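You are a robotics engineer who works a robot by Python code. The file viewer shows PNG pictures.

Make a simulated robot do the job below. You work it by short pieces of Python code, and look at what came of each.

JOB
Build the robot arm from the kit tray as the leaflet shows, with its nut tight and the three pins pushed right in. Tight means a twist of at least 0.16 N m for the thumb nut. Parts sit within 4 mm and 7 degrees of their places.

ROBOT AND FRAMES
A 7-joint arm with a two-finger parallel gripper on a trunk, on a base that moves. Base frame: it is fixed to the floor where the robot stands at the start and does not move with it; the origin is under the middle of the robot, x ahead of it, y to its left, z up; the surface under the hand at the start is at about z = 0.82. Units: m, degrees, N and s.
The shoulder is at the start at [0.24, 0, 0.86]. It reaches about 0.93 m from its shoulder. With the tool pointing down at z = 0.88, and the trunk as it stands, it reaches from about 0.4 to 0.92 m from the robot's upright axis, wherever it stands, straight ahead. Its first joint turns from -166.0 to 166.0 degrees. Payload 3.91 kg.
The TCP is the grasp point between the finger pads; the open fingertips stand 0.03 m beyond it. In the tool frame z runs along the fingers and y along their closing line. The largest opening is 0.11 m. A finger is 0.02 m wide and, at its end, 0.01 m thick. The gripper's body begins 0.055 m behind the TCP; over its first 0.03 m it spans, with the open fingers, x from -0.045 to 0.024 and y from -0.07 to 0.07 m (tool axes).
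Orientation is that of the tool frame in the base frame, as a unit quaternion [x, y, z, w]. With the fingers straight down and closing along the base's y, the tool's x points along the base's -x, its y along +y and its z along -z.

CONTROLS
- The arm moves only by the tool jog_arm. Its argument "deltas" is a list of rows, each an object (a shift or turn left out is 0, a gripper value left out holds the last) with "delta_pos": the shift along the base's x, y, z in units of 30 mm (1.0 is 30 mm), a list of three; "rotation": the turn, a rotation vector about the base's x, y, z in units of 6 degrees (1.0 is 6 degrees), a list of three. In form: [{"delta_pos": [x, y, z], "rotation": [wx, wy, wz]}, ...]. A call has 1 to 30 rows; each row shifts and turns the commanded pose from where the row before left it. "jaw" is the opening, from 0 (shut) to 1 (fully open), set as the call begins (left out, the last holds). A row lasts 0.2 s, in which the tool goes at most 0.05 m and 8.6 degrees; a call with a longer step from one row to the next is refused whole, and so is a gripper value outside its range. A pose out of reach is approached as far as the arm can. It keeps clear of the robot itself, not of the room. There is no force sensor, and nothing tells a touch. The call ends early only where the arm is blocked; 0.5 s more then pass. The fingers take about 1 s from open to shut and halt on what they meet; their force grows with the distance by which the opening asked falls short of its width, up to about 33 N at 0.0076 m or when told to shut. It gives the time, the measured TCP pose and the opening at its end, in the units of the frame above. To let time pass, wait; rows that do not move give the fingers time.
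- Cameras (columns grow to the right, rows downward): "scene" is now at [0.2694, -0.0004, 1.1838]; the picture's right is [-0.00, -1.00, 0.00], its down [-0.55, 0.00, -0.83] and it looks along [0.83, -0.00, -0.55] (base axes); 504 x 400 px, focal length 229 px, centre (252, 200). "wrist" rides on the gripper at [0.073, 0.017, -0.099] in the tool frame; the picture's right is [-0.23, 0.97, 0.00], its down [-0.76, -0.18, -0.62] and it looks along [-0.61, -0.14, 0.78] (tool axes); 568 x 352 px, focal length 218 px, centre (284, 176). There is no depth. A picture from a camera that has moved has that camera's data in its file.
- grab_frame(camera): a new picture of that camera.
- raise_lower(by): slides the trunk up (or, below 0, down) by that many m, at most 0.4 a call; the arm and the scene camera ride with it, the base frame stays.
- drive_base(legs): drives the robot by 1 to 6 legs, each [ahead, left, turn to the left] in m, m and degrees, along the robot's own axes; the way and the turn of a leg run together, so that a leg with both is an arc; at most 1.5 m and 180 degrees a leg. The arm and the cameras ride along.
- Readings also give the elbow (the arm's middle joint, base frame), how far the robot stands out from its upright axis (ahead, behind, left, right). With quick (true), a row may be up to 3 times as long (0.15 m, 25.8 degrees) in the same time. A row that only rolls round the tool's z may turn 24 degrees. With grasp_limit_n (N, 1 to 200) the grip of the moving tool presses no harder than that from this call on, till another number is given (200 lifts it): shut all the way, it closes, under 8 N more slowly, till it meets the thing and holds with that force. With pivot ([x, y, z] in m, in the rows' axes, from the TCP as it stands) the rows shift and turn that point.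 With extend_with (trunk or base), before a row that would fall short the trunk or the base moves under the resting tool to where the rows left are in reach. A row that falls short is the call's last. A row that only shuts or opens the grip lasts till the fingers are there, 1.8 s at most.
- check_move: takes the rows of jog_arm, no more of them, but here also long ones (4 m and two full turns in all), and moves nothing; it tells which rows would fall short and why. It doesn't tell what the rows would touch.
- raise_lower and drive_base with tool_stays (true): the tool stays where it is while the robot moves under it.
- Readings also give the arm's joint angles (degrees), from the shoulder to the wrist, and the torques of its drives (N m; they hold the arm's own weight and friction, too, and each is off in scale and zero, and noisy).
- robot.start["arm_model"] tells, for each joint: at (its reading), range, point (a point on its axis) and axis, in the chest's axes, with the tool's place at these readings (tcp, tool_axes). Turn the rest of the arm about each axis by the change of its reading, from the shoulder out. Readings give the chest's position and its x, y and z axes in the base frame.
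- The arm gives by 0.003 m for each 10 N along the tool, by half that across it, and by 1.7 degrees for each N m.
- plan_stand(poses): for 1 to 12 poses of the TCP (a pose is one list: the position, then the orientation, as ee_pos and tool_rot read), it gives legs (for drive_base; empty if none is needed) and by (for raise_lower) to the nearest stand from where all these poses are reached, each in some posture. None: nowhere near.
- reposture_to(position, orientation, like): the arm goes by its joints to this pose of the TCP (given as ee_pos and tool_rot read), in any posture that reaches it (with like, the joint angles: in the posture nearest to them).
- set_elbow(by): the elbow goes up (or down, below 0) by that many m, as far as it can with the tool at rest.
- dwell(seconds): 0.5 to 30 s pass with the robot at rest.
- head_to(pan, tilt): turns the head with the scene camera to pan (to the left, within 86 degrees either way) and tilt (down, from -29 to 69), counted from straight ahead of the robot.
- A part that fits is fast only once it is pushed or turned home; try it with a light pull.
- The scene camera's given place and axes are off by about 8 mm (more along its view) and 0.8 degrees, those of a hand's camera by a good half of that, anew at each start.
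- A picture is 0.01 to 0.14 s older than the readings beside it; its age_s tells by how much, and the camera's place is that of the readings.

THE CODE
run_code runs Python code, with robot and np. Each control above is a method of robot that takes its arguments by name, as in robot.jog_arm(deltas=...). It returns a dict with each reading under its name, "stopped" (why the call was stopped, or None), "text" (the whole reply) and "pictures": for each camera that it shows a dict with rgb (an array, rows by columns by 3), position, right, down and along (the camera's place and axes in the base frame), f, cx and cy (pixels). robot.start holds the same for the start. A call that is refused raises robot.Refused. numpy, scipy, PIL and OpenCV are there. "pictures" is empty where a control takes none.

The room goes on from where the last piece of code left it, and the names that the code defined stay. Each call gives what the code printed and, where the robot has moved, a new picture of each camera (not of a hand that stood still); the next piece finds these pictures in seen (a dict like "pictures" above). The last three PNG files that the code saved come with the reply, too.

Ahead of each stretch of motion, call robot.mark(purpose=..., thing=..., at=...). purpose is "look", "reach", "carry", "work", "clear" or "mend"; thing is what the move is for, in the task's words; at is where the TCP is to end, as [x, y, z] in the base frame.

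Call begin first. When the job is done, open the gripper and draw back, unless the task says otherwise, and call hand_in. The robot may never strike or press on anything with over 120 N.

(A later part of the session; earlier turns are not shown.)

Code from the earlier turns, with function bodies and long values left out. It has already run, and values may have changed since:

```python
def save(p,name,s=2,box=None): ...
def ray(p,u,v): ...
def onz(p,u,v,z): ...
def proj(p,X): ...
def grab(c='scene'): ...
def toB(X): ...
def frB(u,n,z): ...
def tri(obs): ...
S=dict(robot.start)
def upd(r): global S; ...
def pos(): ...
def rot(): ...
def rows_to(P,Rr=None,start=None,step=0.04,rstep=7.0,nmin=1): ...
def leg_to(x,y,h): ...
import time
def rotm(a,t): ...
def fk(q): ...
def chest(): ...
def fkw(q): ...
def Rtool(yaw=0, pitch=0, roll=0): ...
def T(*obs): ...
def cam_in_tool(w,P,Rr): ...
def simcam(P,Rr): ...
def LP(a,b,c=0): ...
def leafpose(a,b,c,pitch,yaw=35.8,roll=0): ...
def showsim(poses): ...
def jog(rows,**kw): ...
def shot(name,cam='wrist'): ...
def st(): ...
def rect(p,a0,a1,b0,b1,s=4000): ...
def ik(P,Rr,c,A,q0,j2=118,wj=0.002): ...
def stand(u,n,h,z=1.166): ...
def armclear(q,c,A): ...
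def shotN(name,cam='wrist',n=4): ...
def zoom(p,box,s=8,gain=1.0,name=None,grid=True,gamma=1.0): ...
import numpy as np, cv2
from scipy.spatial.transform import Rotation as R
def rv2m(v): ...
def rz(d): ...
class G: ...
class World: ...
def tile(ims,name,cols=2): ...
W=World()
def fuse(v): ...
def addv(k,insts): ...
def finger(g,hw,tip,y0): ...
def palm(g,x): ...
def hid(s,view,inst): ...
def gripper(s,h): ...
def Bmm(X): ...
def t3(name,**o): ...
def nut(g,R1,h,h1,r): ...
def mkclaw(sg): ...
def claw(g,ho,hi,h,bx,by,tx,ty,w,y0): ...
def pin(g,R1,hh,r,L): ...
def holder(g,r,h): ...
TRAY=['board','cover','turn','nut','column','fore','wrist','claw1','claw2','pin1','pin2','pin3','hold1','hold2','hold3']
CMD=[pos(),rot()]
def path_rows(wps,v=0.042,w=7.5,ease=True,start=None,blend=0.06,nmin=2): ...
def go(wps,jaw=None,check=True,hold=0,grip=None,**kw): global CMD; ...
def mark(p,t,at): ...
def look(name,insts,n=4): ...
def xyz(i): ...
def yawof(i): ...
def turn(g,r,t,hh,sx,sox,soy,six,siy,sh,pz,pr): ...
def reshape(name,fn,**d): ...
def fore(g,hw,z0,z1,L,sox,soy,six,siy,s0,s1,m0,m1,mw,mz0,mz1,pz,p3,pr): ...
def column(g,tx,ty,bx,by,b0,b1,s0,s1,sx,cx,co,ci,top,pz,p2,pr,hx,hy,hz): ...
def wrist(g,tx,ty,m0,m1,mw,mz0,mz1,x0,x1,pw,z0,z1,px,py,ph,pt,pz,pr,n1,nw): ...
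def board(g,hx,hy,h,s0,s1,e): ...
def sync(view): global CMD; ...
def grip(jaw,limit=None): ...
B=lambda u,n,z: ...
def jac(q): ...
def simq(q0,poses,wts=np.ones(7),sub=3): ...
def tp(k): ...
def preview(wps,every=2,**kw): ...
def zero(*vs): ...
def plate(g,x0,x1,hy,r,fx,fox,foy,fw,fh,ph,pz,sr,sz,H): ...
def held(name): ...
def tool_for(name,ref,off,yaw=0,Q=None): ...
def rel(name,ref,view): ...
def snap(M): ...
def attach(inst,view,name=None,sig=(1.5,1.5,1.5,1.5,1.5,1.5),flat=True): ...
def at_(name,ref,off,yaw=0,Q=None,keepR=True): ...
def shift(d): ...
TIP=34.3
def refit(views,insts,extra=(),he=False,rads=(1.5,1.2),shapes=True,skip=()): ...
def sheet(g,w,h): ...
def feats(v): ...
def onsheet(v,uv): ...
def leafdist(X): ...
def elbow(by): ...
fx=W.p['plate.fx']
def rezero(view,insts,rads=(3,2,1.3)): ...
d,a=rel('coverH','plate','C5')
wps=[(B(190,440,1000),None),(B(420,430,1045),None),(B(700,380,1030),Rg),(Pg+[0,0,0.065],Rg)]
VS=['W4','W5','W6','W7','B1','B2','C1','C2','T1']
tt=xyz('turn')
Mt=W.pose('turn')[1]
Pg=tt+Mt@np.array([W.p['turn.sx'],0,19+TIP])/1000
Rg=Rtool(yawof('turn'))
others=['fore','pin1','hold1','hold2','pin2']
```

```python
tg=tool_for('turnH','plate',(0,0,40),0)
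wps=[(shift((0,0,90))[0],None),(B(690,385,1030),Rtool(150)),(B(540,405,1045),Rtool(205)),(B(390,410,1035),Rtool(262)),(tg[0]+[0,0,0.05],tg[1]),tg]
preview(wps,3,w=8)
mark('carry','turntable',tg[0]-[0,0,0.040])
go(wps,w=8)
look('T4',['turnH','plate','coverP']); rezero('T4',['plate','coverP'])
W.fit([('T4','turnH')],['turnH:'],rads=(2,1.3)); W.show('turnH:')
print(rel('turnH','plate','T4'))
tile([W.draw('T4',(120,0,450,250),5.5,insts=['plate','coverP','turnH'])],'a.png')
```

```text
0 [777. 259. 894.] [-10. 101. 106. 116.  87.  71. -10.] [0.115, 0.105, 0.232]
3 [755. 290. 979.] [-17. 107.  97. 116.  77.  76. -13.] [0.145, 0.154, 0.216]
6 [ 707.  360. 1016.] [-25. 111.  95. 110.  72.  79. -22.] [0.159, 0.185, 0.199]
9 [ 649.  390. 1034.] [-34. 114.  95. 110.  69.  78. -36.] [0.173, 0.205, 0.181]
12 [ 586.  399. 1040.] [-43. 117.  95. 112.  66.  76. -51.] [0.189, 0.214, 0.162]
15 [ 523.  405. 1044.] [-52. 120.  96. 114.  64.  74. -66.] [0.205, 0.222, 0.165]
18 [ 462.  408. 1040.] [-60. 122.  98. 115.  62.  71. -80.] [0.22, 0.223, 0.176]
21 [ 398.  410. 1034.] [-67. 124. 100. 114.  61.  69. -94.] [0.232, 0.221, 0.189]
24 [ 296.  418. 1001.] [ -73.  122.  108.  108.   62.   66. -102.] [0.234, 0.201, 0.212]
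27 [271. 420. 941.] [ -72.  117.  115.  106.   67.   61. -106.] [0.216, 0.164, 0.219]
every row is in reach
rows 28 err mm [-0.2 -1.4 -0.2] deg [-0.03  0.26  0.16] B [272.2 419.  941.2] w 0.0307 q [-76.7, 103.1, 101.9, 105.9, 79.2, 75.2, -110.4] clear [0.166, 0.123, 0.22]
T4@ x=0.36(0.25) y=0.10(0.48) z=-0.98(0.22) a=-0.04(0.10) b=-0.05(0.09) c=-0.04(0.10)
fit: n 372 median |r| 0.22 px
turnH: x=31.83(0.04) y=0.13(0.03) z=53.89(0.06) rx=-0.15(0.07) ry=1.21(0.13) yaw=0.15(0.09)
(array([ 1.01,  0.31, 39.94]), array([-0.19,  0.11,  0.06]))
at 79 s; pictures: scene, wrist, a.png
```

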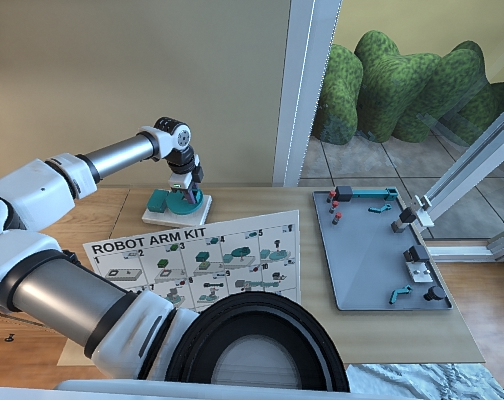

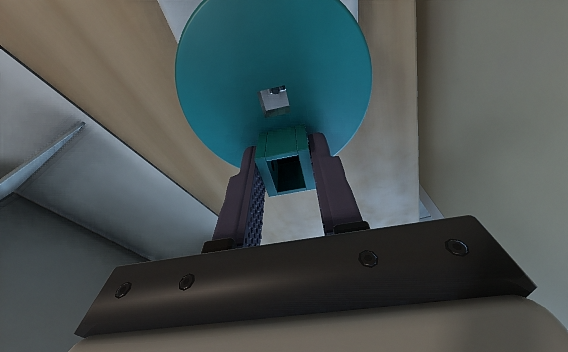

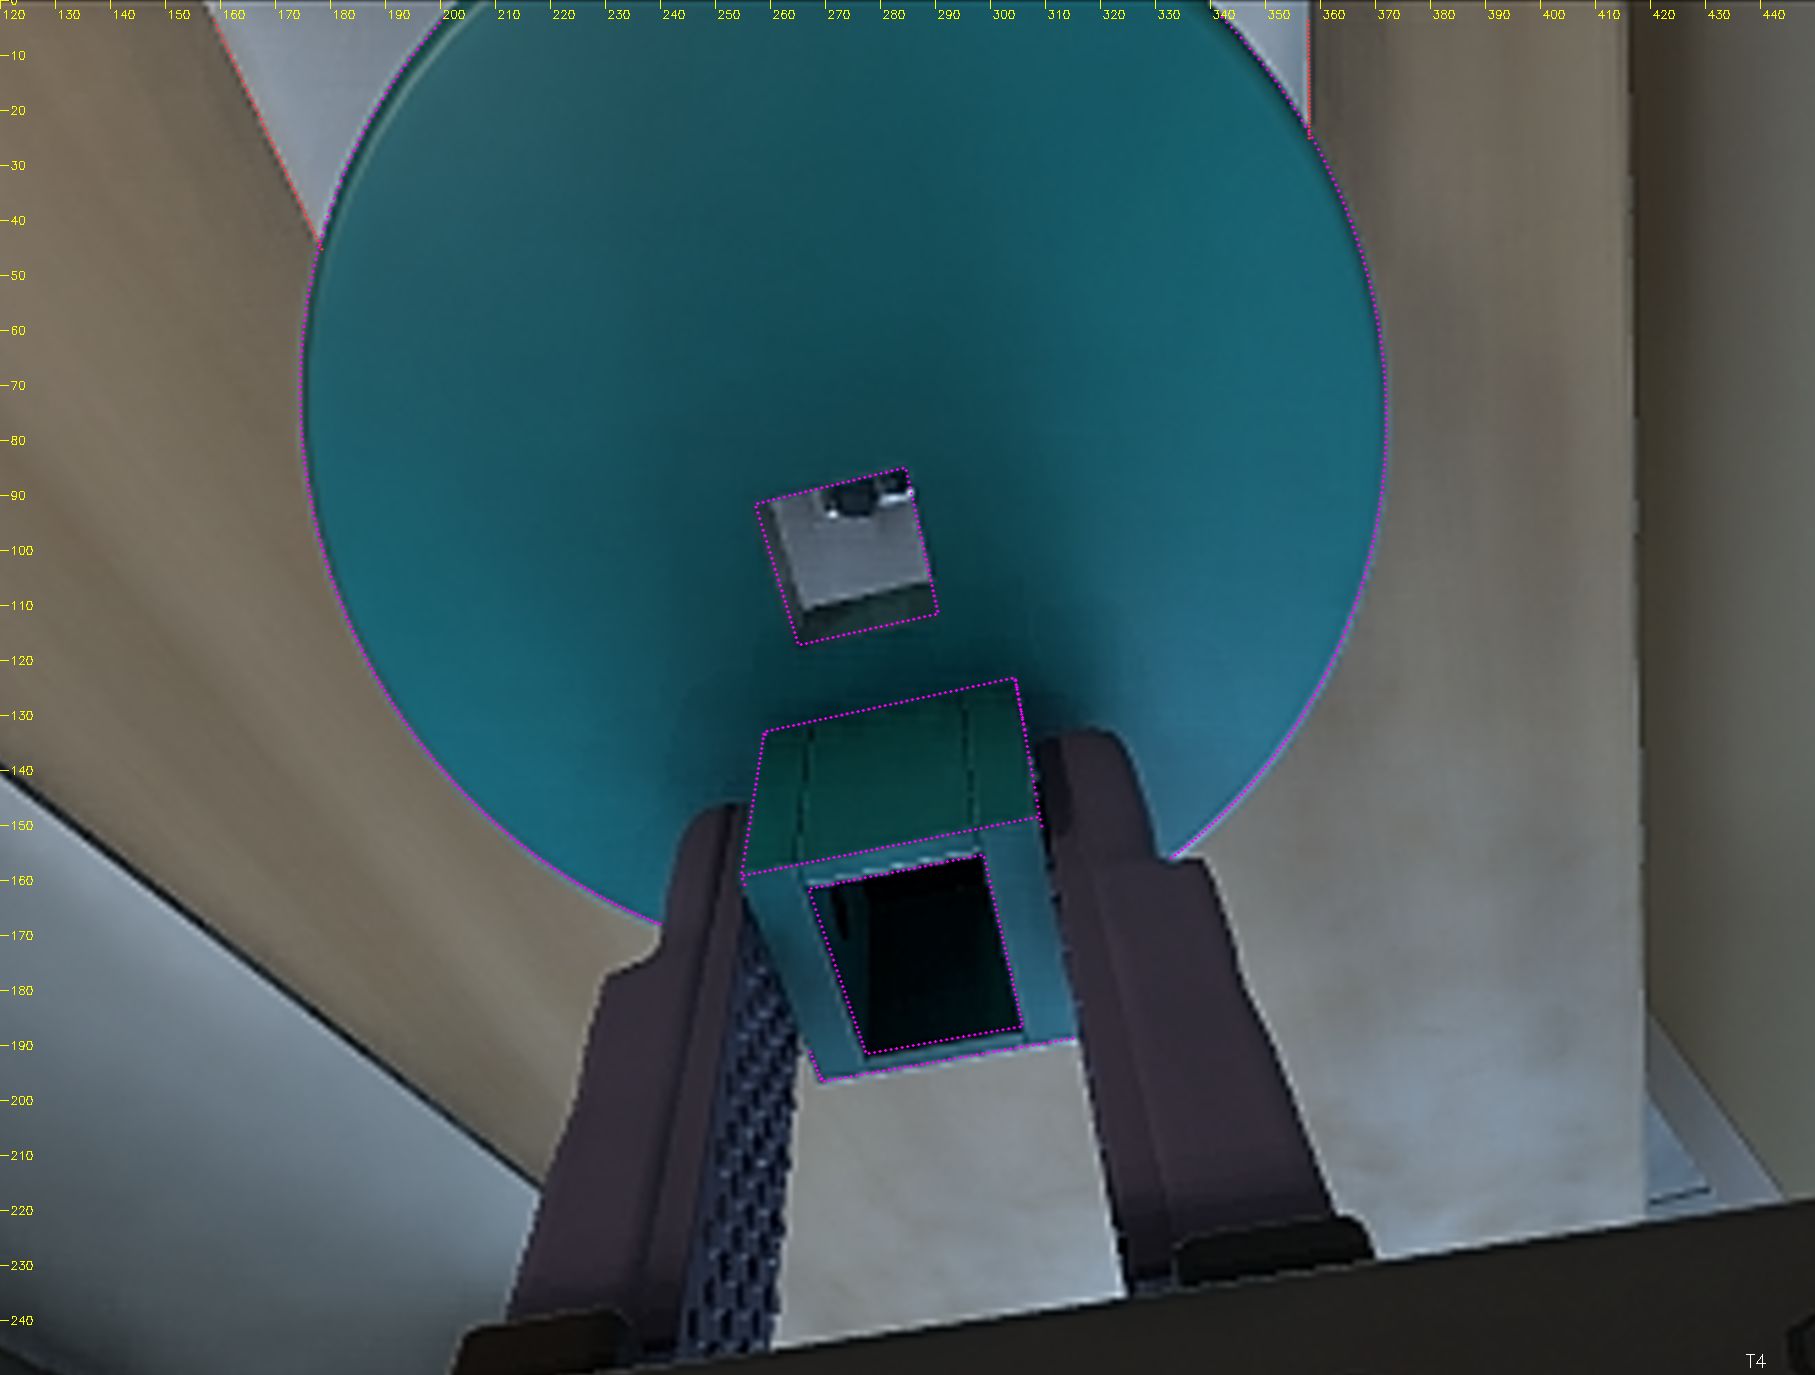

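```python
sync('T4')
go([at_('turnH','plate',(0,0,15.5),0)],v=0.012)
look('T5',['turnH','plate','coverP']); rezero('T5',['plate'],(2,1.3))
print(rel('turnH','plate','T5'),S['joint torques'])
box=(248,75,300,127)
tile([W.draw('T4',box,16,insts=['plate'],vis=False,gain=1.6),W.draw('T5',box,16,insts=['plate'],vis=False,gain=1.6)],'a.png')
tile([W.draw('P1',(275,72,320,117),18,insts=['plate'],gain=1.2,over=False),W.draw('T5',box,16,over=False,gain=1.6)],'b.png')
```

```text
sync [ 0.62 -0.96  0.08] [-0.1   0.19  0.08]
rows 4 err mm [-1.1  0.6 -0.3] deg [-0.02  0.14  0.17] B [270.1 419.  916.8] w 0.0307 q [-76.2, 101.3, 104.3, 105.6, 81.3, 73.4, -110.9] clear [0.154, 0.108, 0.22]
T5@ x=0.77(0.22) y=0.22(0.48) z=0.79(0.16) a=0.01(0.09) b=-0.05(0.09) c=0.09(0.07)
(array([-0.79, -1.01, 16.7 ]), array([-0.27,  0.15,  0.36])) [0.13, 16.58, -9.86, -0.74, 0.13, 0.2, 0.1]
at 80 s; pictures: scene, wrist, a.png, b.png
```

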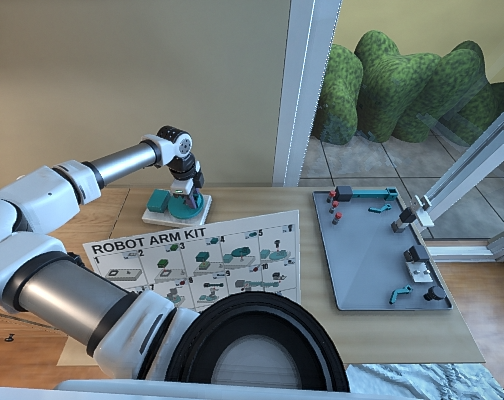

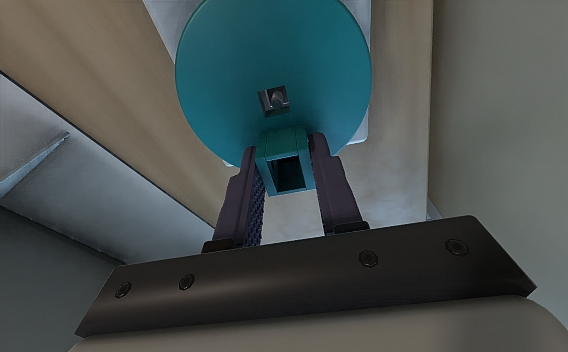

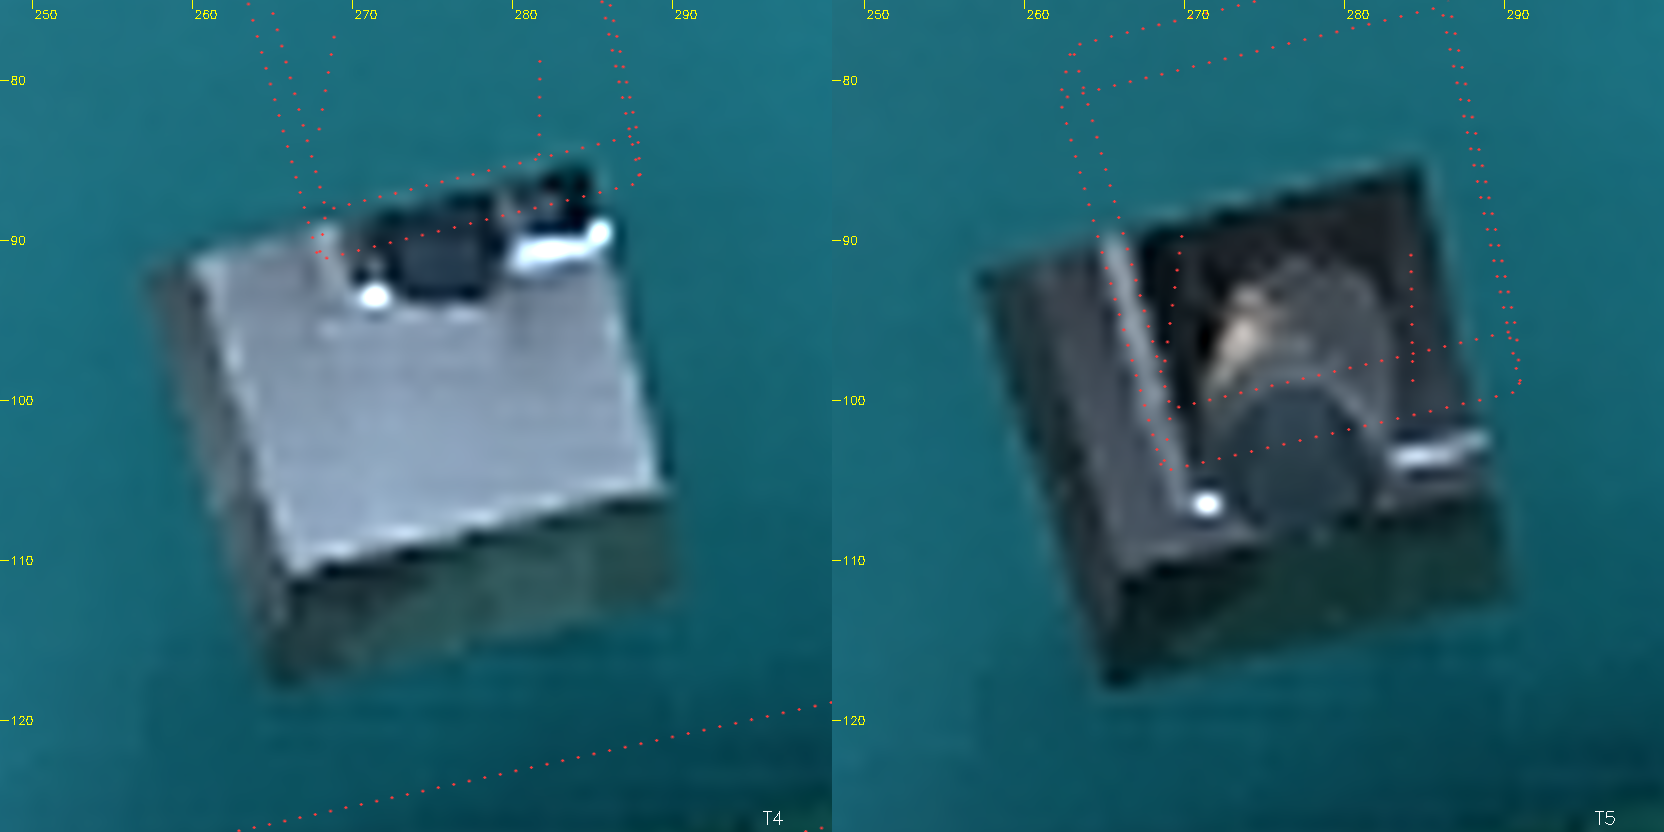

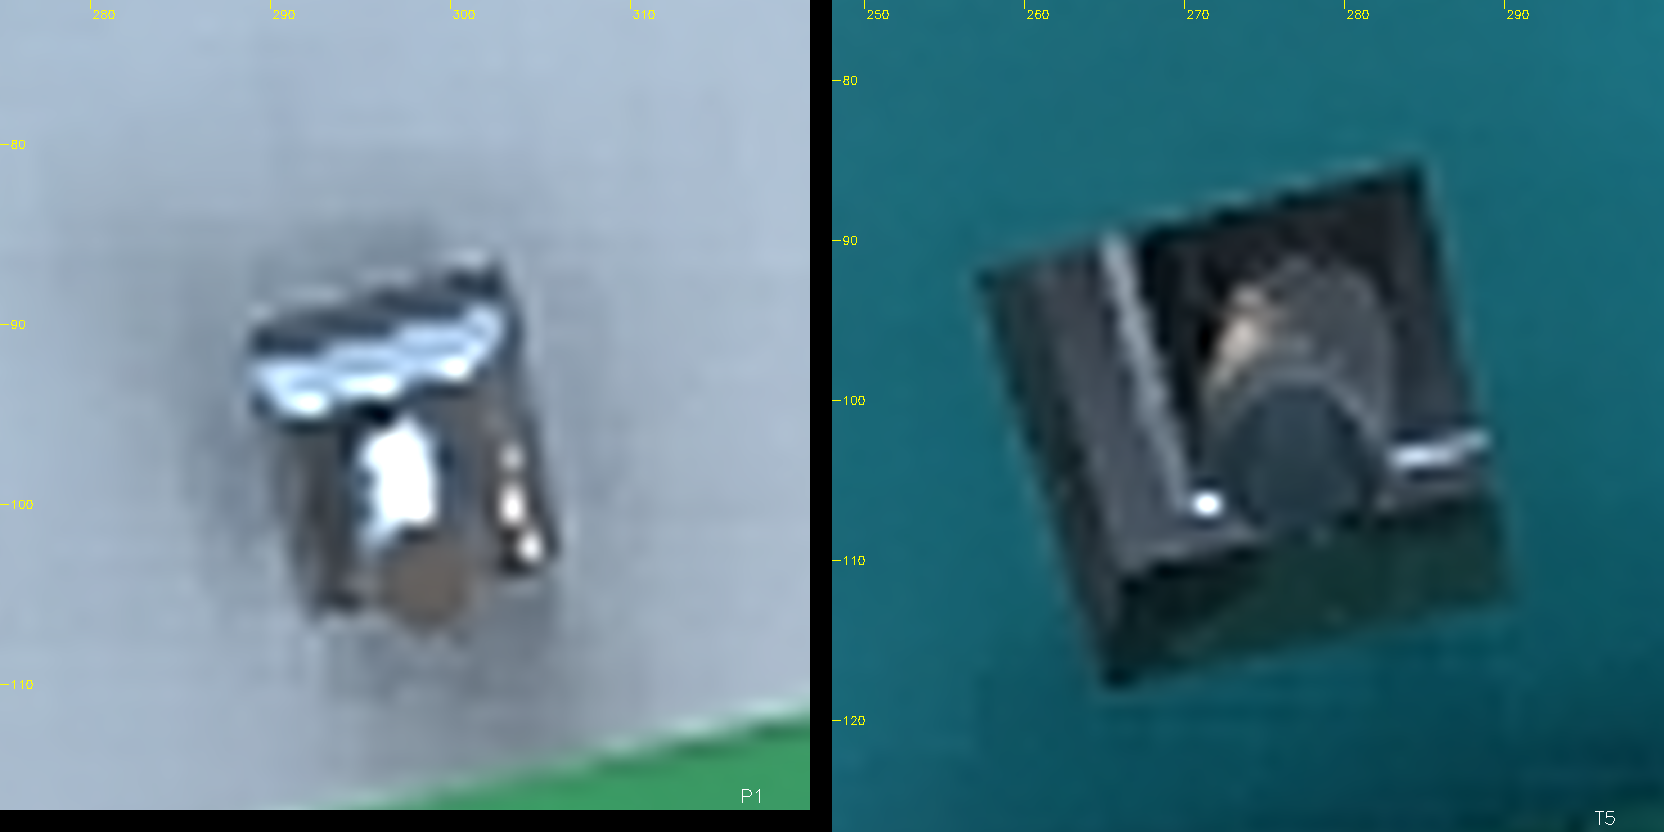

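```python
print(W.tri({'P1':(298.8,104.2),'T5':(277.3,103.7)},'plate'))
print(W.tri({'P1':(298.8,104.2),'T4':(275.7,90.3)},'plate'))
print(W.tri({'T4':(271.5,93.5),'T5':(271.5,106.5),'P1':(302,89.5)},'plate'))
for z in (27,29,31): print(z,W.onplane('T5',(277.3,103.7),'turnH',2,z-16.7),W.onplane('T5',(277.3,103.7),'plate',2,z))
print(W.onplane('T5',(277,96.5),'plate',2,12))
```

```text
(array([ 1.2387, -0.0021, 27.7656]), [0.3, 0.5])
(array([ 1.8455,  0.0159, 29.2943]), [0.3, 0.5])
(array([ 9.0038, -5.9464, 10.8967]), [0.8, 0.5, 0.4])
27 [ 2.3487  1.1454 10.3   ] [ 1.571   0.1963 27.    ]
29 [ 1.5871  1.3677 12.3   ] [ 0.8136  0.4232 29.    ]
31 [ 0.8254  1.59   14.3   ] [ 0.0563  0.6501 31.    ]
[ 2.379  -0.5117 12.    ]
at 80 s; pictures: none, as the robot has not moved
```

```python
sync('T5')
mark('work','turntable',CMD[0]-[0,0,0.017])
Rfix=tool_for('turnH','plate',(1.2,0.1,14),0)[1]
go([tool_for('turnH','plate',(1.2,0.1,14.5),0),tool_for('turnH','plate',(1.2,0.1,-2),0)],v=0.004,blend=0.001)
W.place('turnH2','turn',held('turnH')[0],0,parent='tool',R0=held('turnH')[1],sig=(1,1,1,.2,1.5,.2))
look('T6',['turnH2','plate','coverP']); rezero('T6',['plate'],(3,2,1.3))
W.fit([('T6','turnH2')],['turnH2:'],rads=(2,1.3)); W.show('turnH2:'); print(held('turnH')[0])
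print(rel('turnH2','plate','T6'),S['joint torques'])
tile([W.draw('T6',(120,0,450,250),3.3,insts=['plate','turnH2']),W.draw('T6',box,16,over=False,gain=1.6)],'a.png')
```

```text
sync [-0.96  0.51  1.18] [0.02 0.09 0.3 ]
rows 7 err mm [-1.1 -0.1  1.4] deg [ 0.58 -0.06 -0.27] B [271.9 418.4 901. ] w 0.0307 q [-75.6, 100.2, 105.9, 105.7, 83.4, 72.0, -111.3] clear [0.146, 0.097, 0.219]
T6@ x=0.61(0.18) y=0.03(0.45) z=0.63(0.08) a=-0.11(0.08) b=-0.05(0.09) c=0.04(0.05)
fit: n 374 median |r| 0.19 px
turnH2: x=31.83(0.04) y=0.16(0.03) z=53.73(0.06) rx=-0.02(0.10) ry=-0.13(0.13) yaw=0.23(0.14)
[31.8277  0.1273 53.8915]
(array([1.34, 0.44, 0.39]), array([ 0.14,  0.29, -0.48])) [-0.91, 16.16, -7.6, -0.87, 0.46, 0.21, 0.12]
at 81 s; pictures: scene, wrist
```

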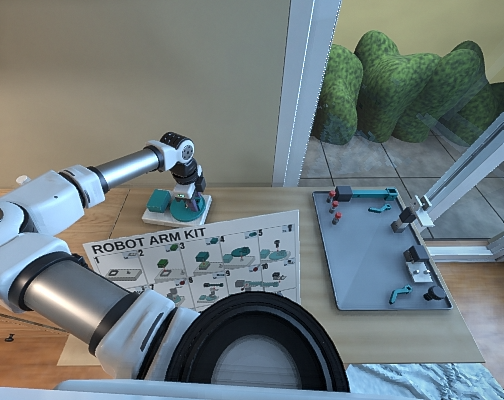

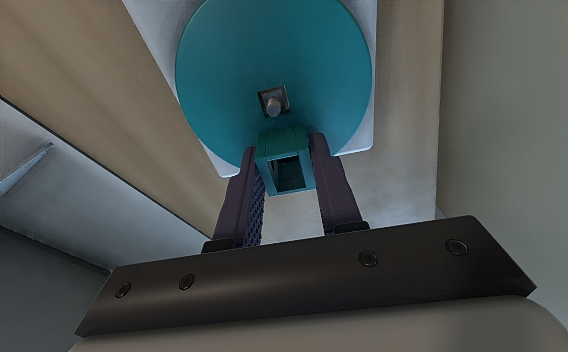

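```python
d,a=rel('turnH2','plate','T6')
W.place('turnP','turn',(d[0],d[1],0.5),a[2],parent='plate',sig=(1.5,1.5,.5,1e-3,1e-3,1.5))
mark('clear','turntable',CMD[0]+[0,0,0.05])
go([shift((0,0,2.3))],jaw=0.46,hold=1,nmin=1)
go([shift((0,0,55))],v=0.04)
MODEL=['plate','coverP','turnP']
look('T7',MODEL); W.fit([('T7',i) for i in MODEL],['T7@','turnP:'],rads=(3,2,1.3)); W.show('T7@','turnP:')
nn=xyz('nut'); Pg=nn+[0,0,(35.5+TIP)/1000]; Rg=Rtool(210)
wps=[(B(320,415,1025),None),(B(520,410,1050),Rtool(270)),(B(700,360,1050),Rtool(250)),(B(830,190,1030),Rtool(222)),(Pg+[0,0,0.06],Rg)]
preview(wps,3)
tile([W.draw('T7',(120,0,450,250),5.5,insts=MODEL)],'t7.png')
```

```text
rows 2 err mm [-0.8  0.5 -0.9] deg [ 0.17 -0.04 -0.18] B [271.4 418.9 901. ] w 0.0506 q [-75.8, 100.1, 105.8, 105.5, 83.0, 72.0, -110.8] clear [0.145, 0.097, 0.22]
rows 3 err mm [ 0.4 -0.3  1.1] deg [ 0.01 -0.06 -0.27] B [272.7 419.7 958. ] w 0.0506 q [-77.1, 104.4, 100.7, 106.2, 77.6, 75.7, -109.9] clear [0.174, 0.132, 0.219]
fit: n 552 median |r| 0.14 px
T7@ x=0.02(0.22) y=0.07(0.45) z=-1.22(0.13) a=-0.13(0.08) b=-0.07(0.08) c=-0.00(0.06)
turnP: x=2.10(0.48) y=0.40(0.07) z=0.23(0.16) yaw=-0.27(0.16)
0 [285. 418. 975.] [ -77.  106.   99.  107.   76.   77. -112.] [0.182, 0.144, 0.215]
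3 [ 378.  414. 1032.] [ -70.  111.   92.  112.   70.   80. -119.] [0.197, 0.189, 0.196]
6 [ 497.  409. 1046.] [ -56.  113.   91.  114.   69.   80. -125.] [0.186, 0.208, 0.173]
9 [ 614.  384. 1050.] [ -40.  114.   91.  113.   68.   80. -128.] [0.176, 0.21, 0.161]
12 [ 717.  334. 1047.] [ -25.  113.   92.  112.   69.   80. -129.] [0.17, 0.201, 0.199]
15 [ 791.  241. 1036.] [ -12.  113.   92.  116.   70.   79. -130.] [0.169, 0.196, 0.249]
18 [869. 170. 996.] [   6.  109.   97.  111.   74.   77. -129.] [0.158, 0.186, 0.326]
21 [923. 142. 950.] [  16.  104.  102.  103.   79.   75. -125.] [0.142, 0.171, 0.375]
every row is in reach
at 83 s; pictures: scene, wrist, t7.png
```

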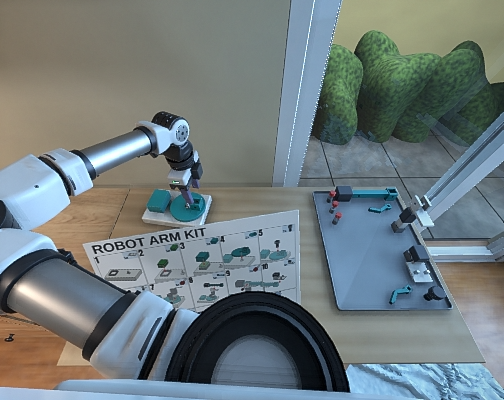

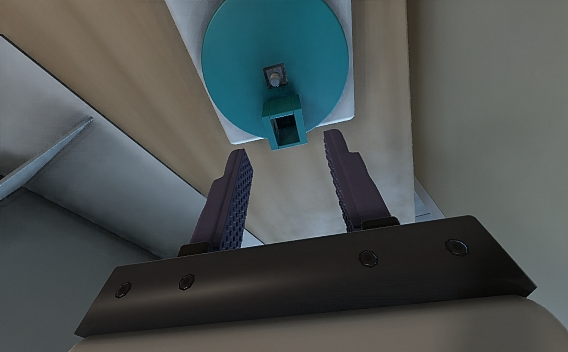

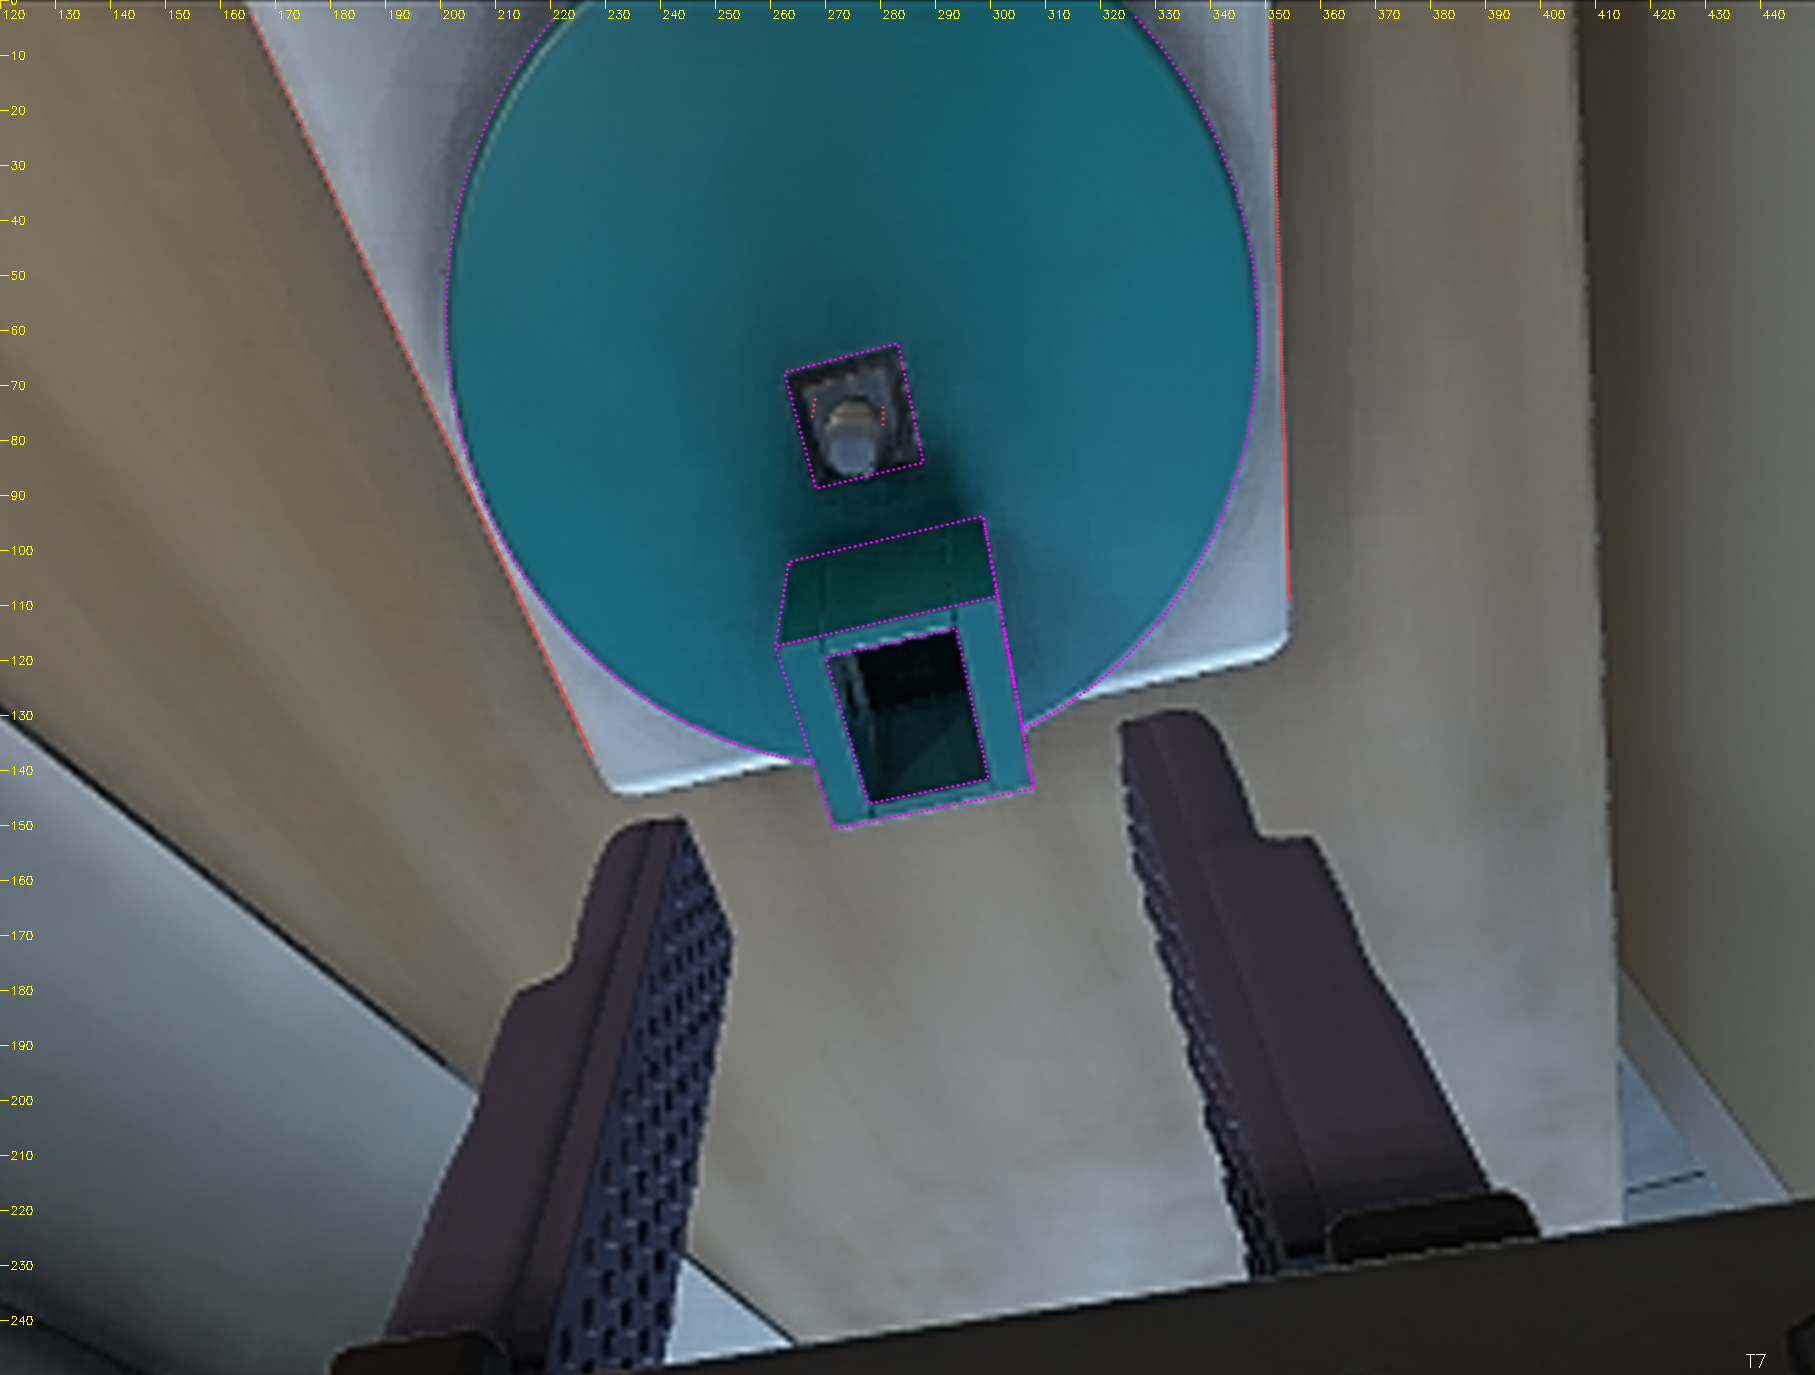

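```python
def plate(g,x0,x1,hy,r,fx,fox,foy,fw,fh,ph,pz,sr,sz,H,ox):
    c=8
    for y in (-hy+r,hy-r): g.sil.append((x0+c,y,-r,x1-c,y,-r,r))
    g.sil.append((x0+r,-hy+c,-r,x0+r,hy-c,-r,r)); g.sil.append((x1-r,-hy+c,-H+r,x1-r,hy-c,-H+r,r)); g.sil.append((x1-r,-hy+c,-r,x1-r,hy-c,-r,r))
    g.boxes.append(((x0+r*.5,-hy+r*.5,-H+r*.5),(x1-r*.5,hy-r*.5,0.2),None)); g.boxes.append(((x0,-hy,-H+r+.5),(x1,hy,-r-0.5),None))
    g.box(fx-fox,fx+fox,-foy,foy,0,fh,solid=False); g.box(fx-fox+fw,fx+fox-fw,-foy+fw,foy-fw,0,fh,vert=False,solid=False)
    for sg in (1,-1):
        g.boxes.append(((fx+sg*fox,-foy,0),(fx+sg*(fox-fw),foy,fh),None)); g.boxes.append(((fx-fox,sg*foy,0),(fx+fox,sg*(foy-fw),fh),None))
    g.box(ox-ph,ox+ph,-ph,ph,0,pz,top=False,vert=False); g.circle((ox,0,sz),sr)
reshape('plate',plate,sr=(2.7,.5),sz=(28,2),ox=(1.2,1),pz=(10,1e-3),r=(3.8,.5))
mark('reach','thumb nut',Pg)
go(wps)
look('N1',TRAY); rezero('N1',['nut','claw1','wrist'])
tile([W.draw('N1',(130,0,480,250),5.2,insts=TRAY)],'n1.png')
```

```text
rows 22 err mm [-1.1  2.3 -1.9] deg [ 0.27  0.31 -0.09] B [920.5 142.  947.8] w 0.0506 q [15.3, 99.3, 98.3, 103.9, 82.6, 80.0, -125.6] clear [0.122, 0.148, 0.371]
N1@ x=0.55(0.18) y=0.61(0.17) z=-0.21(0.24) a=0.04(0.08) b=-0.01(0.09) c=-0.04(0.05)
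at 88 s; pictures: scene, wrist, n1.png
```

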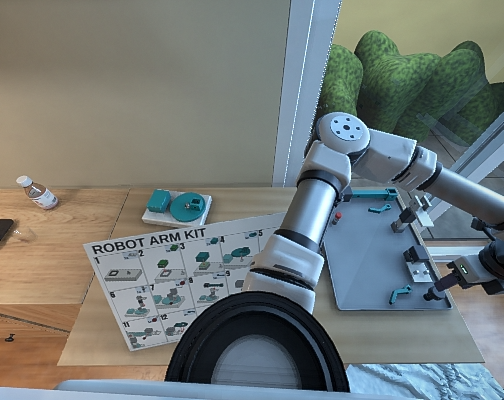

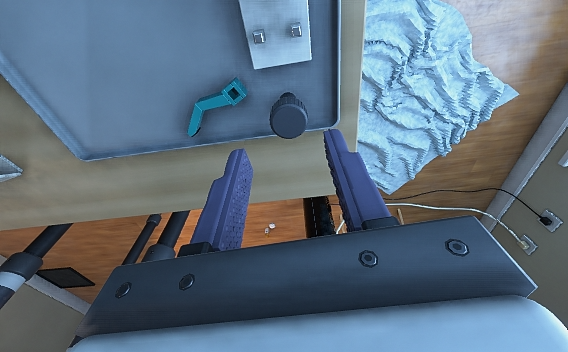

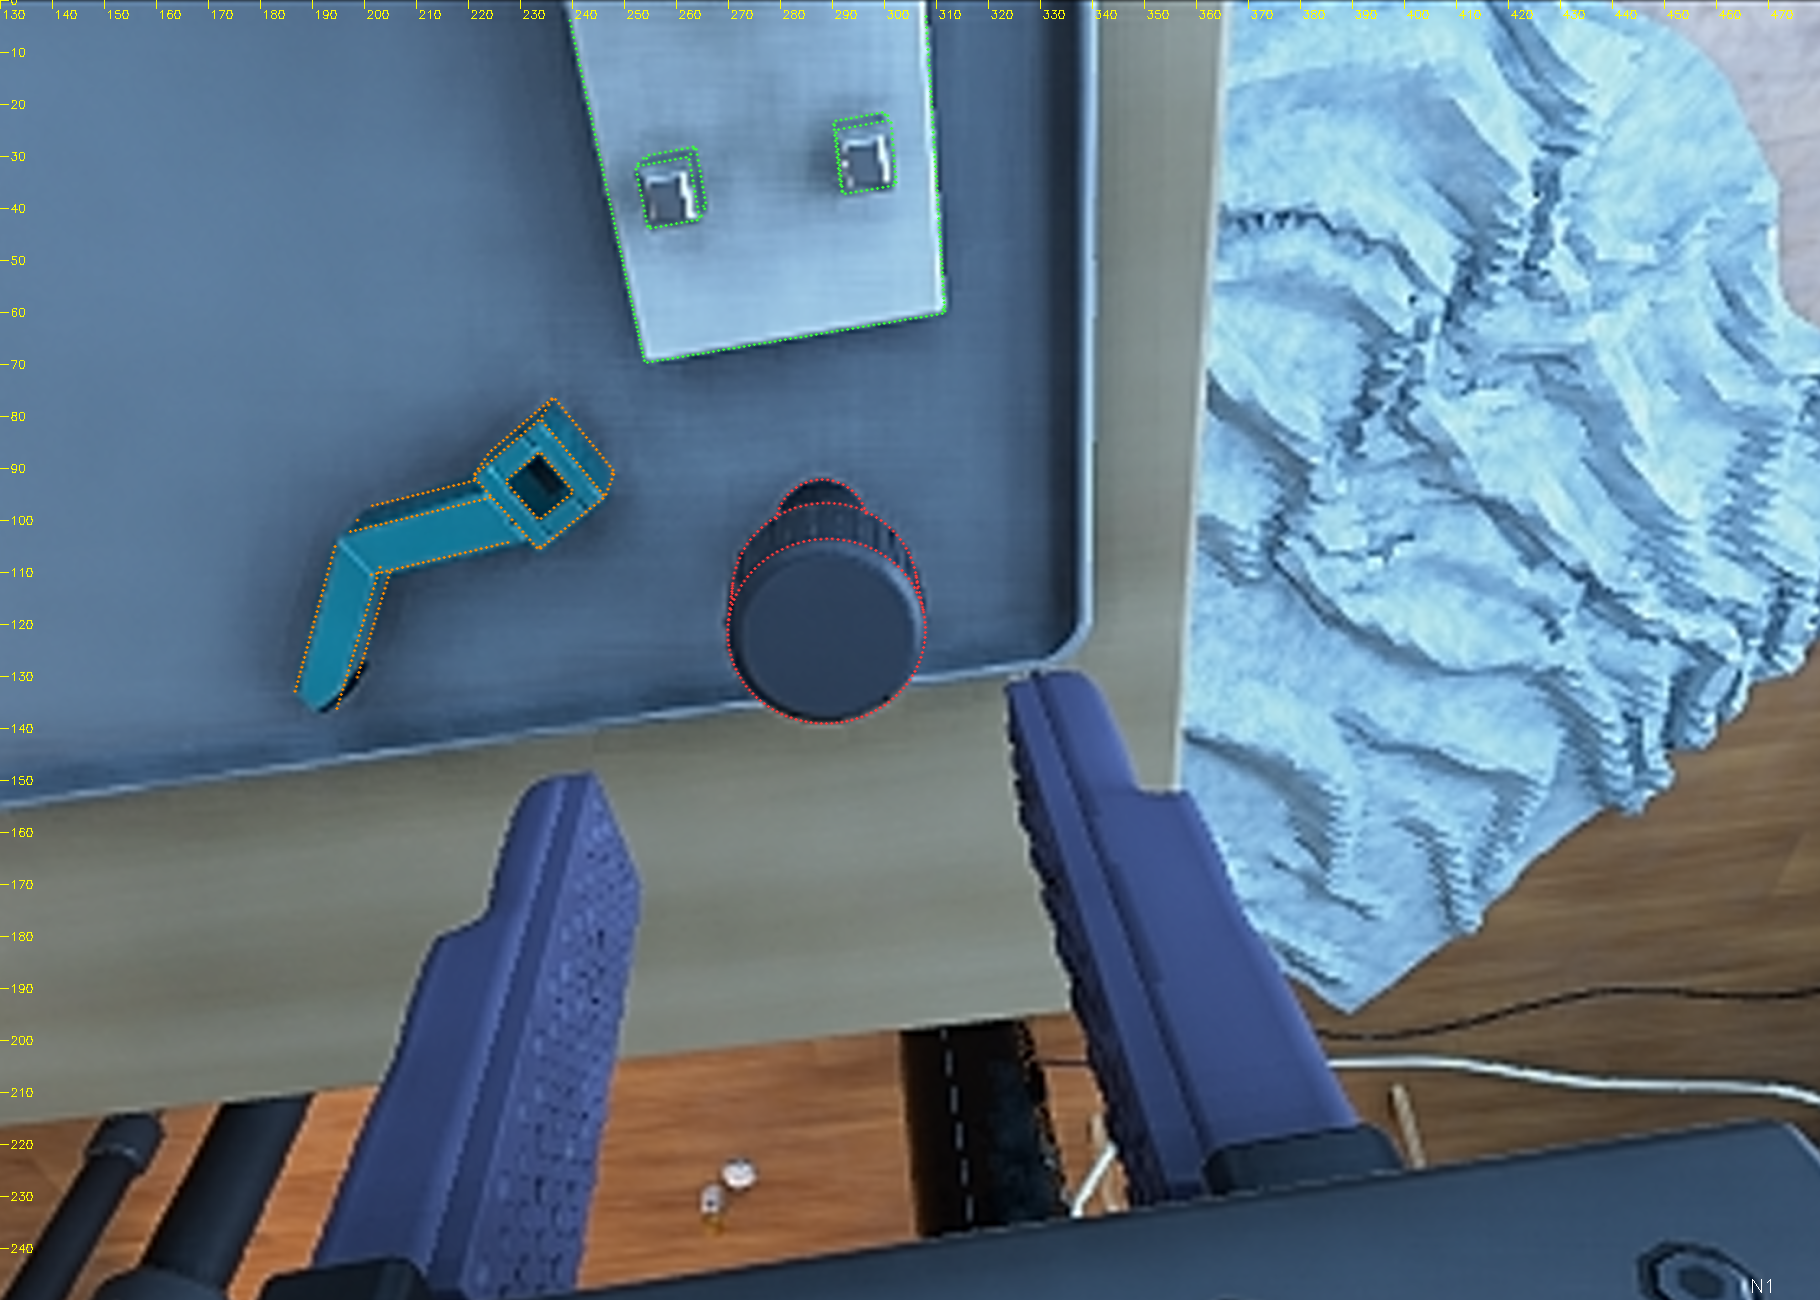

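```python
VS=['W4','W5','W6','W7','B1','B2','C1','C2','T1','T2','N1']
t0=time.time(); refit(VS,TRAY+['board','cover','turn'],he=True); print(time.time()-t0)
W.show('he@','finger.','nut.','nut:','wrist.','wrist:','claw.','claw1:','N1@')
sync('N1')
nn=xyz('nut'); Pg=nn+[0,0,(36+TIP)/1000]
go([(Pg,Rg)],v=0.02)
look('N2',TRAY); rezero('N2',['nut','claw1','wrist'])
t,M=W.tool('N2'); print('nut in tool',M.T@(W.pose('nut')[0]-t),M.T@(W.pose('nut')[0]+[0,0,41]-t))
```

```text
fit: n 12598 median |r| 0.18 px
6.340595960617065
he@ x=4.10(0.09) y=-1.21(0.08) z=8.68(0.42) a=-0.37(0.02) b=-0.26(0.03) c=0.10(0.03) f=218.49(0.05)
finger. hw=9.83(0.02) tip=32.96(0.42) y0=0.60(0.05)
nut. R1=15.75(0.05) h=48.68(0.19) h1=32.83(0.18) r=8.89(0.05)
nut: x=995.04(0.20) y=-775.63(0.19) z=819.95(0.39)
wrist. tx=10.09(0.30) ty=9.86(0.54) m0=-14.66(0.64) m1=26.68(0.62) mw=13.60(0.06) mz0=32.72(0.77) mz1=58.08(0.77) x0=17.22(0.63) x1=74.50(0.62) pw=24.81(0.06) z0=9.97(0.77) z1=15.64(0.76) px=50.53(0.62) py=14.18(0.07) ph=3.79(0.04) pt=29.92(0.77) pz=15.72(1.14) pr=4.84(0.75) n1=25.16(0.63) nw=11.32(0.15)
wrist: x=1095.99(0.59) y=-728.53(0.32) z=819.23(0.80) yaw=205.12(0.10)
claw. ho=8.21(0.05) hi=4.25(0.08) h=13.52(0.11) bx=35.48(0.20) by=10.82(0.33) tx=66.48(1.91) ty=-4.38(1.09) w=8.38(0.08) y0=-4.22(0.22)
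claw1: x=992.14(0.21) y=-723.82(0.20) z=820.12(0.38) yaw=142.71(0.52)
N1@ x=0.42(0.27) y=0.49(0.25) z=0.05(0.32) a=0.04(0.09) b=-0.00(0.09) c=-0.05(0.06)
sync [-0.28  2.55 -1.23] [ 0.25  0.25 -0.15]
rows 5 err mm [-0.5 -1.8  2. ] deg [-0.22 -0.06 -0.09] B [924.4 140.7 892.2] w 0.0506 q [16.8, 95.0, 103.4, 102.6, 88.0, 75.6, -126.4] clear [0.101, 0.126, 0.367]
N2@ x=0.93(0.10) y=0.44(0.08) z=0.28(0.13) a=-0.09(0.08) b=-0.02(0.08) c=-0.03(0.04)
nut in tool [ 0.3395 -2.5932 72.5898] [ 0.2602 -2.3564 31.5906]
at 89 s; pictures: scene, wrist
```

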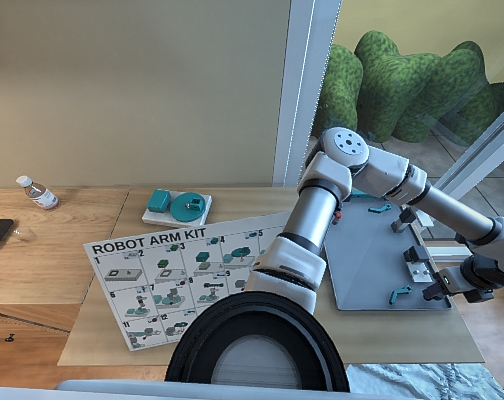

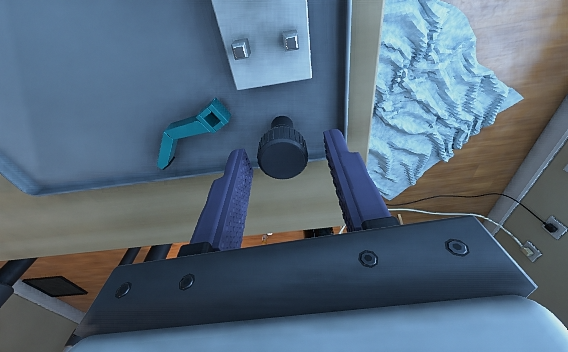

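```python
SY=np.array([-0.01,1.67,-0.51])/1000; OFF=np.array([0.1,-0.7,0.1])/1000; SYLOG=[]
def sync(view,k=1.0):
    """set the bookkept command to mean offset + k * (what this view shows beyond it)"""
    global CMD,SY
    t,M=W.tool(view); raw=CMD[0]-SY; e=t/1000-raw; dr=(R.from_matrix(M)*CMD[1].inv()).as_rotvec(degrees=True)
    SYLOG.append((view,e*1000,dr)); SY=OFF+k*(e-OFF)
    print('offset',np.round(e*1000,2),np.round(dr,2)); CMD=[raw+SY,R.from_rotvec(dr*k,degrees=True)*CMD[1]]
def unsync():
    global CMD,SY
    CMD=[CMD[0]-SY+OFF,CMD[1]]; SY=OFF.copy()
sync('N2')
go([(Pg,None)],v=0.01,nmin=1)
grip(0)
look('N3',TRAY); rezero('N3',['claw1','wrist'])
attach('nut','N3',flat=False,sig=(1.5,1.5,1.5,1,1,1e-3)); TRAY.remove('nut'); W.views['N3']['insts']=['F+','F-','PALM','nutH']+TRAY
W.inst['nutH']['R0']=np.diag([-1.,1,-1]); W.prior['nutH:rx']=(0,.1)
W.fit([('N3','nutH')],['nutH:'],rads=(3,2,1.3)); W.show('nutH:')
tile([W.draw('N3',(220,90,350,210),8,insts=['nutH','F+','F-'],gain=1.8)],'n3.png')
```

```text
offset [ 0.9  -0.31  1.79] [-0.34 -0.07 -0.11]
rows 1 err mm [-1.4  0.7 -1.3] deg [0.12 0.01 0.02] B [921.7 140.9 888.9] w 0.0506 q [16.5, 94.9, 103.7, 103.0, 88.3, 75.3, -126.6] clear [0.1, 0.125, 0.364]
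width 0.0304 t 91.1
N3@ x=0.70(0.10) y=0.10(0.10) z=-0.27(0.16) a=-0.09(0.09) b=-0.01(0.08) c=-0.05(0.04)
fit: n 107 median |r| 0.14 px
nutH: x=-0.06(0.24) y=-0.22(0.10) z=69.56(0.35) rx=0.03(0.09) ry=0.21(0.22)
at 91 s; pictures: scene, wrist, n3.png
```

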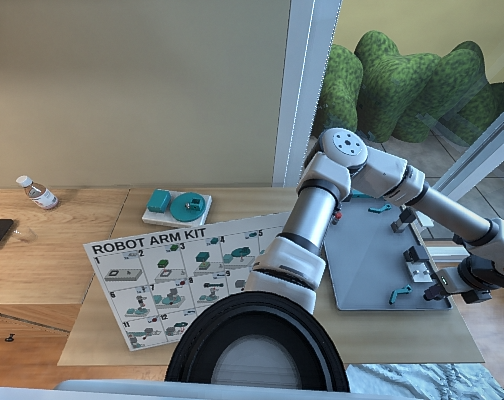

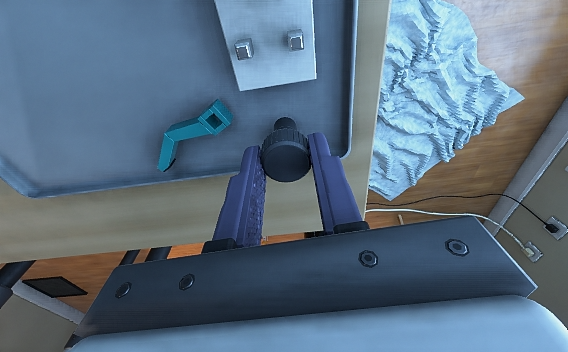

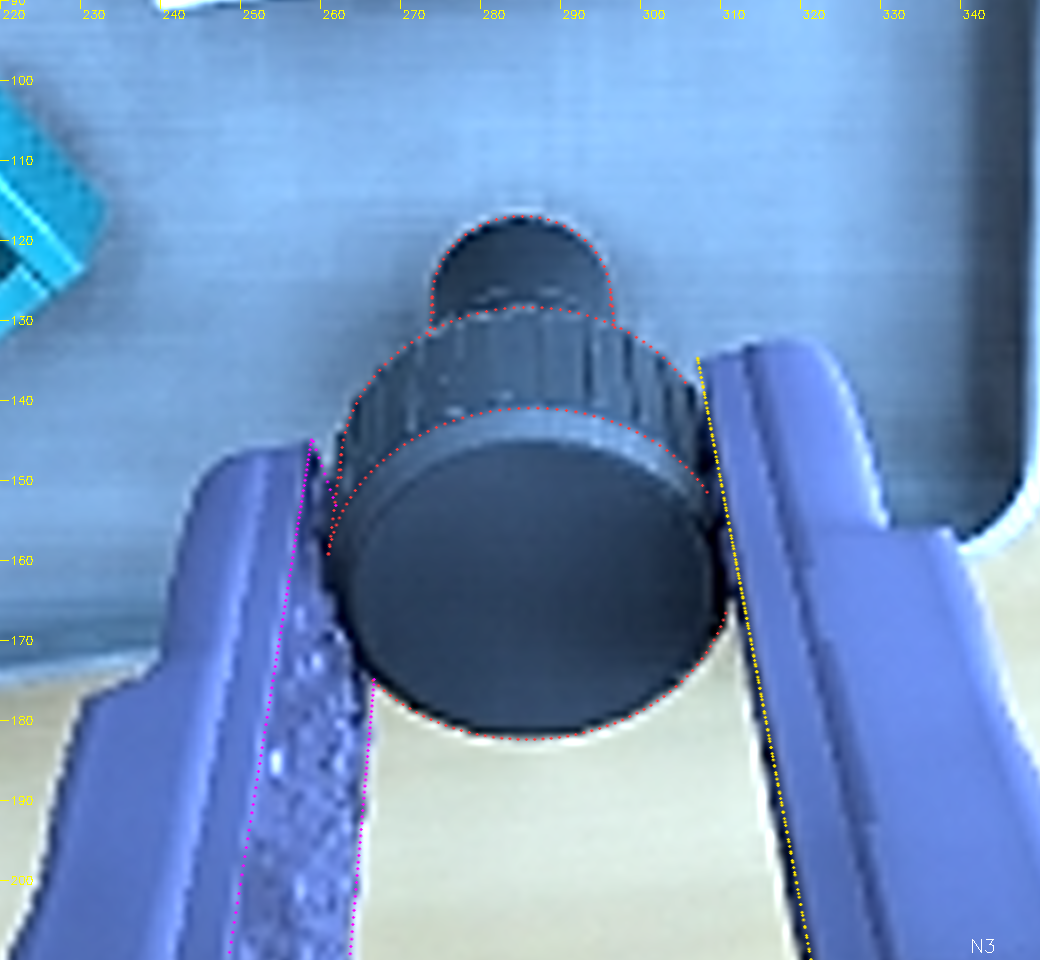

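```python
unsync()
st0=W.pose('plate')[0]+W.pose('plate')[1]@np.array([1.5,0.2,0])
def nutpose(z,yaw,c=None):
    c=st0 if c is None else c; Rr=Rtool(yaw); return ((c+[0,0,z]-Rr.as_matrix()@held('nutH')[0])/1000,Rr)
tg=nutpose(42,338)
wps=[(shift((0,0,70))[0],None),(B(830,190,1040),Rtool(222)),(B(700,360,1065),Rtool(250)),(B(520,410,1065),Rtool(285)),(B(270,422,1030),Rtool(332)),tg]
preview(wps,3)
mark('carry','thumb nut',nutpose(20,338)[0])
go(wps)
look('N4',MODEL+['nutH']); rezero('N4',MODEL)
W.fit([('N4','nutH')],['nutH:'],rads=(2,1.3)); W.show('nutH:')
print(rel('nutH','plate','N4'))
tile([W.draw('N4',(160,0,420,230),6,insts=MODEL+['nutH'],gain=1.5)],'n4.png')
```

```text
0 [923. 141. 911.] [  16.   97.  102.  104.   86.   77. -126.] [0.108, 0.134, 0.368]
3 [ 871.  168. 1004.] [   5.  104.   92.  111.   77.   83. -130.] [0.142, 0.169, 0.329]
6 [ 792.  240. 1047.] [ -12.  108.   87.  115.   73.   85. -132.] [0.152, 0.186, 0.251]
9 [ 717.  334. 1061.] [ -25.  108.   86.  111.   72.   87. -131.] [0.154, 0.199, 0.201]
12 [ 615.  384. 1065.] [ -40.  109.   85.  112.   71.   87. -137.] [0.161, 0.202, 0.165]
15 [ 502.  409. 1062.] [ -56.  109.   86.  113.   71.   86. -144.] [0.172, 0.194, 0.177]
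18 [ 387.  416. 1046.] [ -69.  108.   88.  112.   73.   85. -150.] [0.185, 0.184, 0.199]
21 [ 276.  422. 1023.] [ -78.  106.   92.  105.   75.   83. -155.] [0.193, 0.167, 0.22]
24 [242. 424. 959.] [ -79.  102.   99.  103.   80.   79. -159.] [0.168, 0.125, 0.227]
every row is in reach
rows 25 err mm [-1.2  2.5  0.6] deg [0.27 0.18 0.44] B [239.2 424.4 959.2] w 0.0304 q [-78.5, 102.1, 99.4, 103.0, 80.4, 78.5, -158.9] clear [0.169, 0.127, 0.23]
N4@ x=-0.09(0.13) y=-0.45(0.11) z=0.03(0.11) a=0.04(0.06) b=-0.11(0.07) c=-0.39(0.04)
fit: n 105 median |r| 0.21 px
nutH: x=0.09(0.31) y=-0.29(0.11) z=69.81(0.39) rx=0.03(0.09) ry=0.78(0.28)
(array([-0.79, -0.67, 41.91]), array([ 0.21,  0.95, 52.1 ]))
at 97 s; pictures: scene, wrist, n4.png
```

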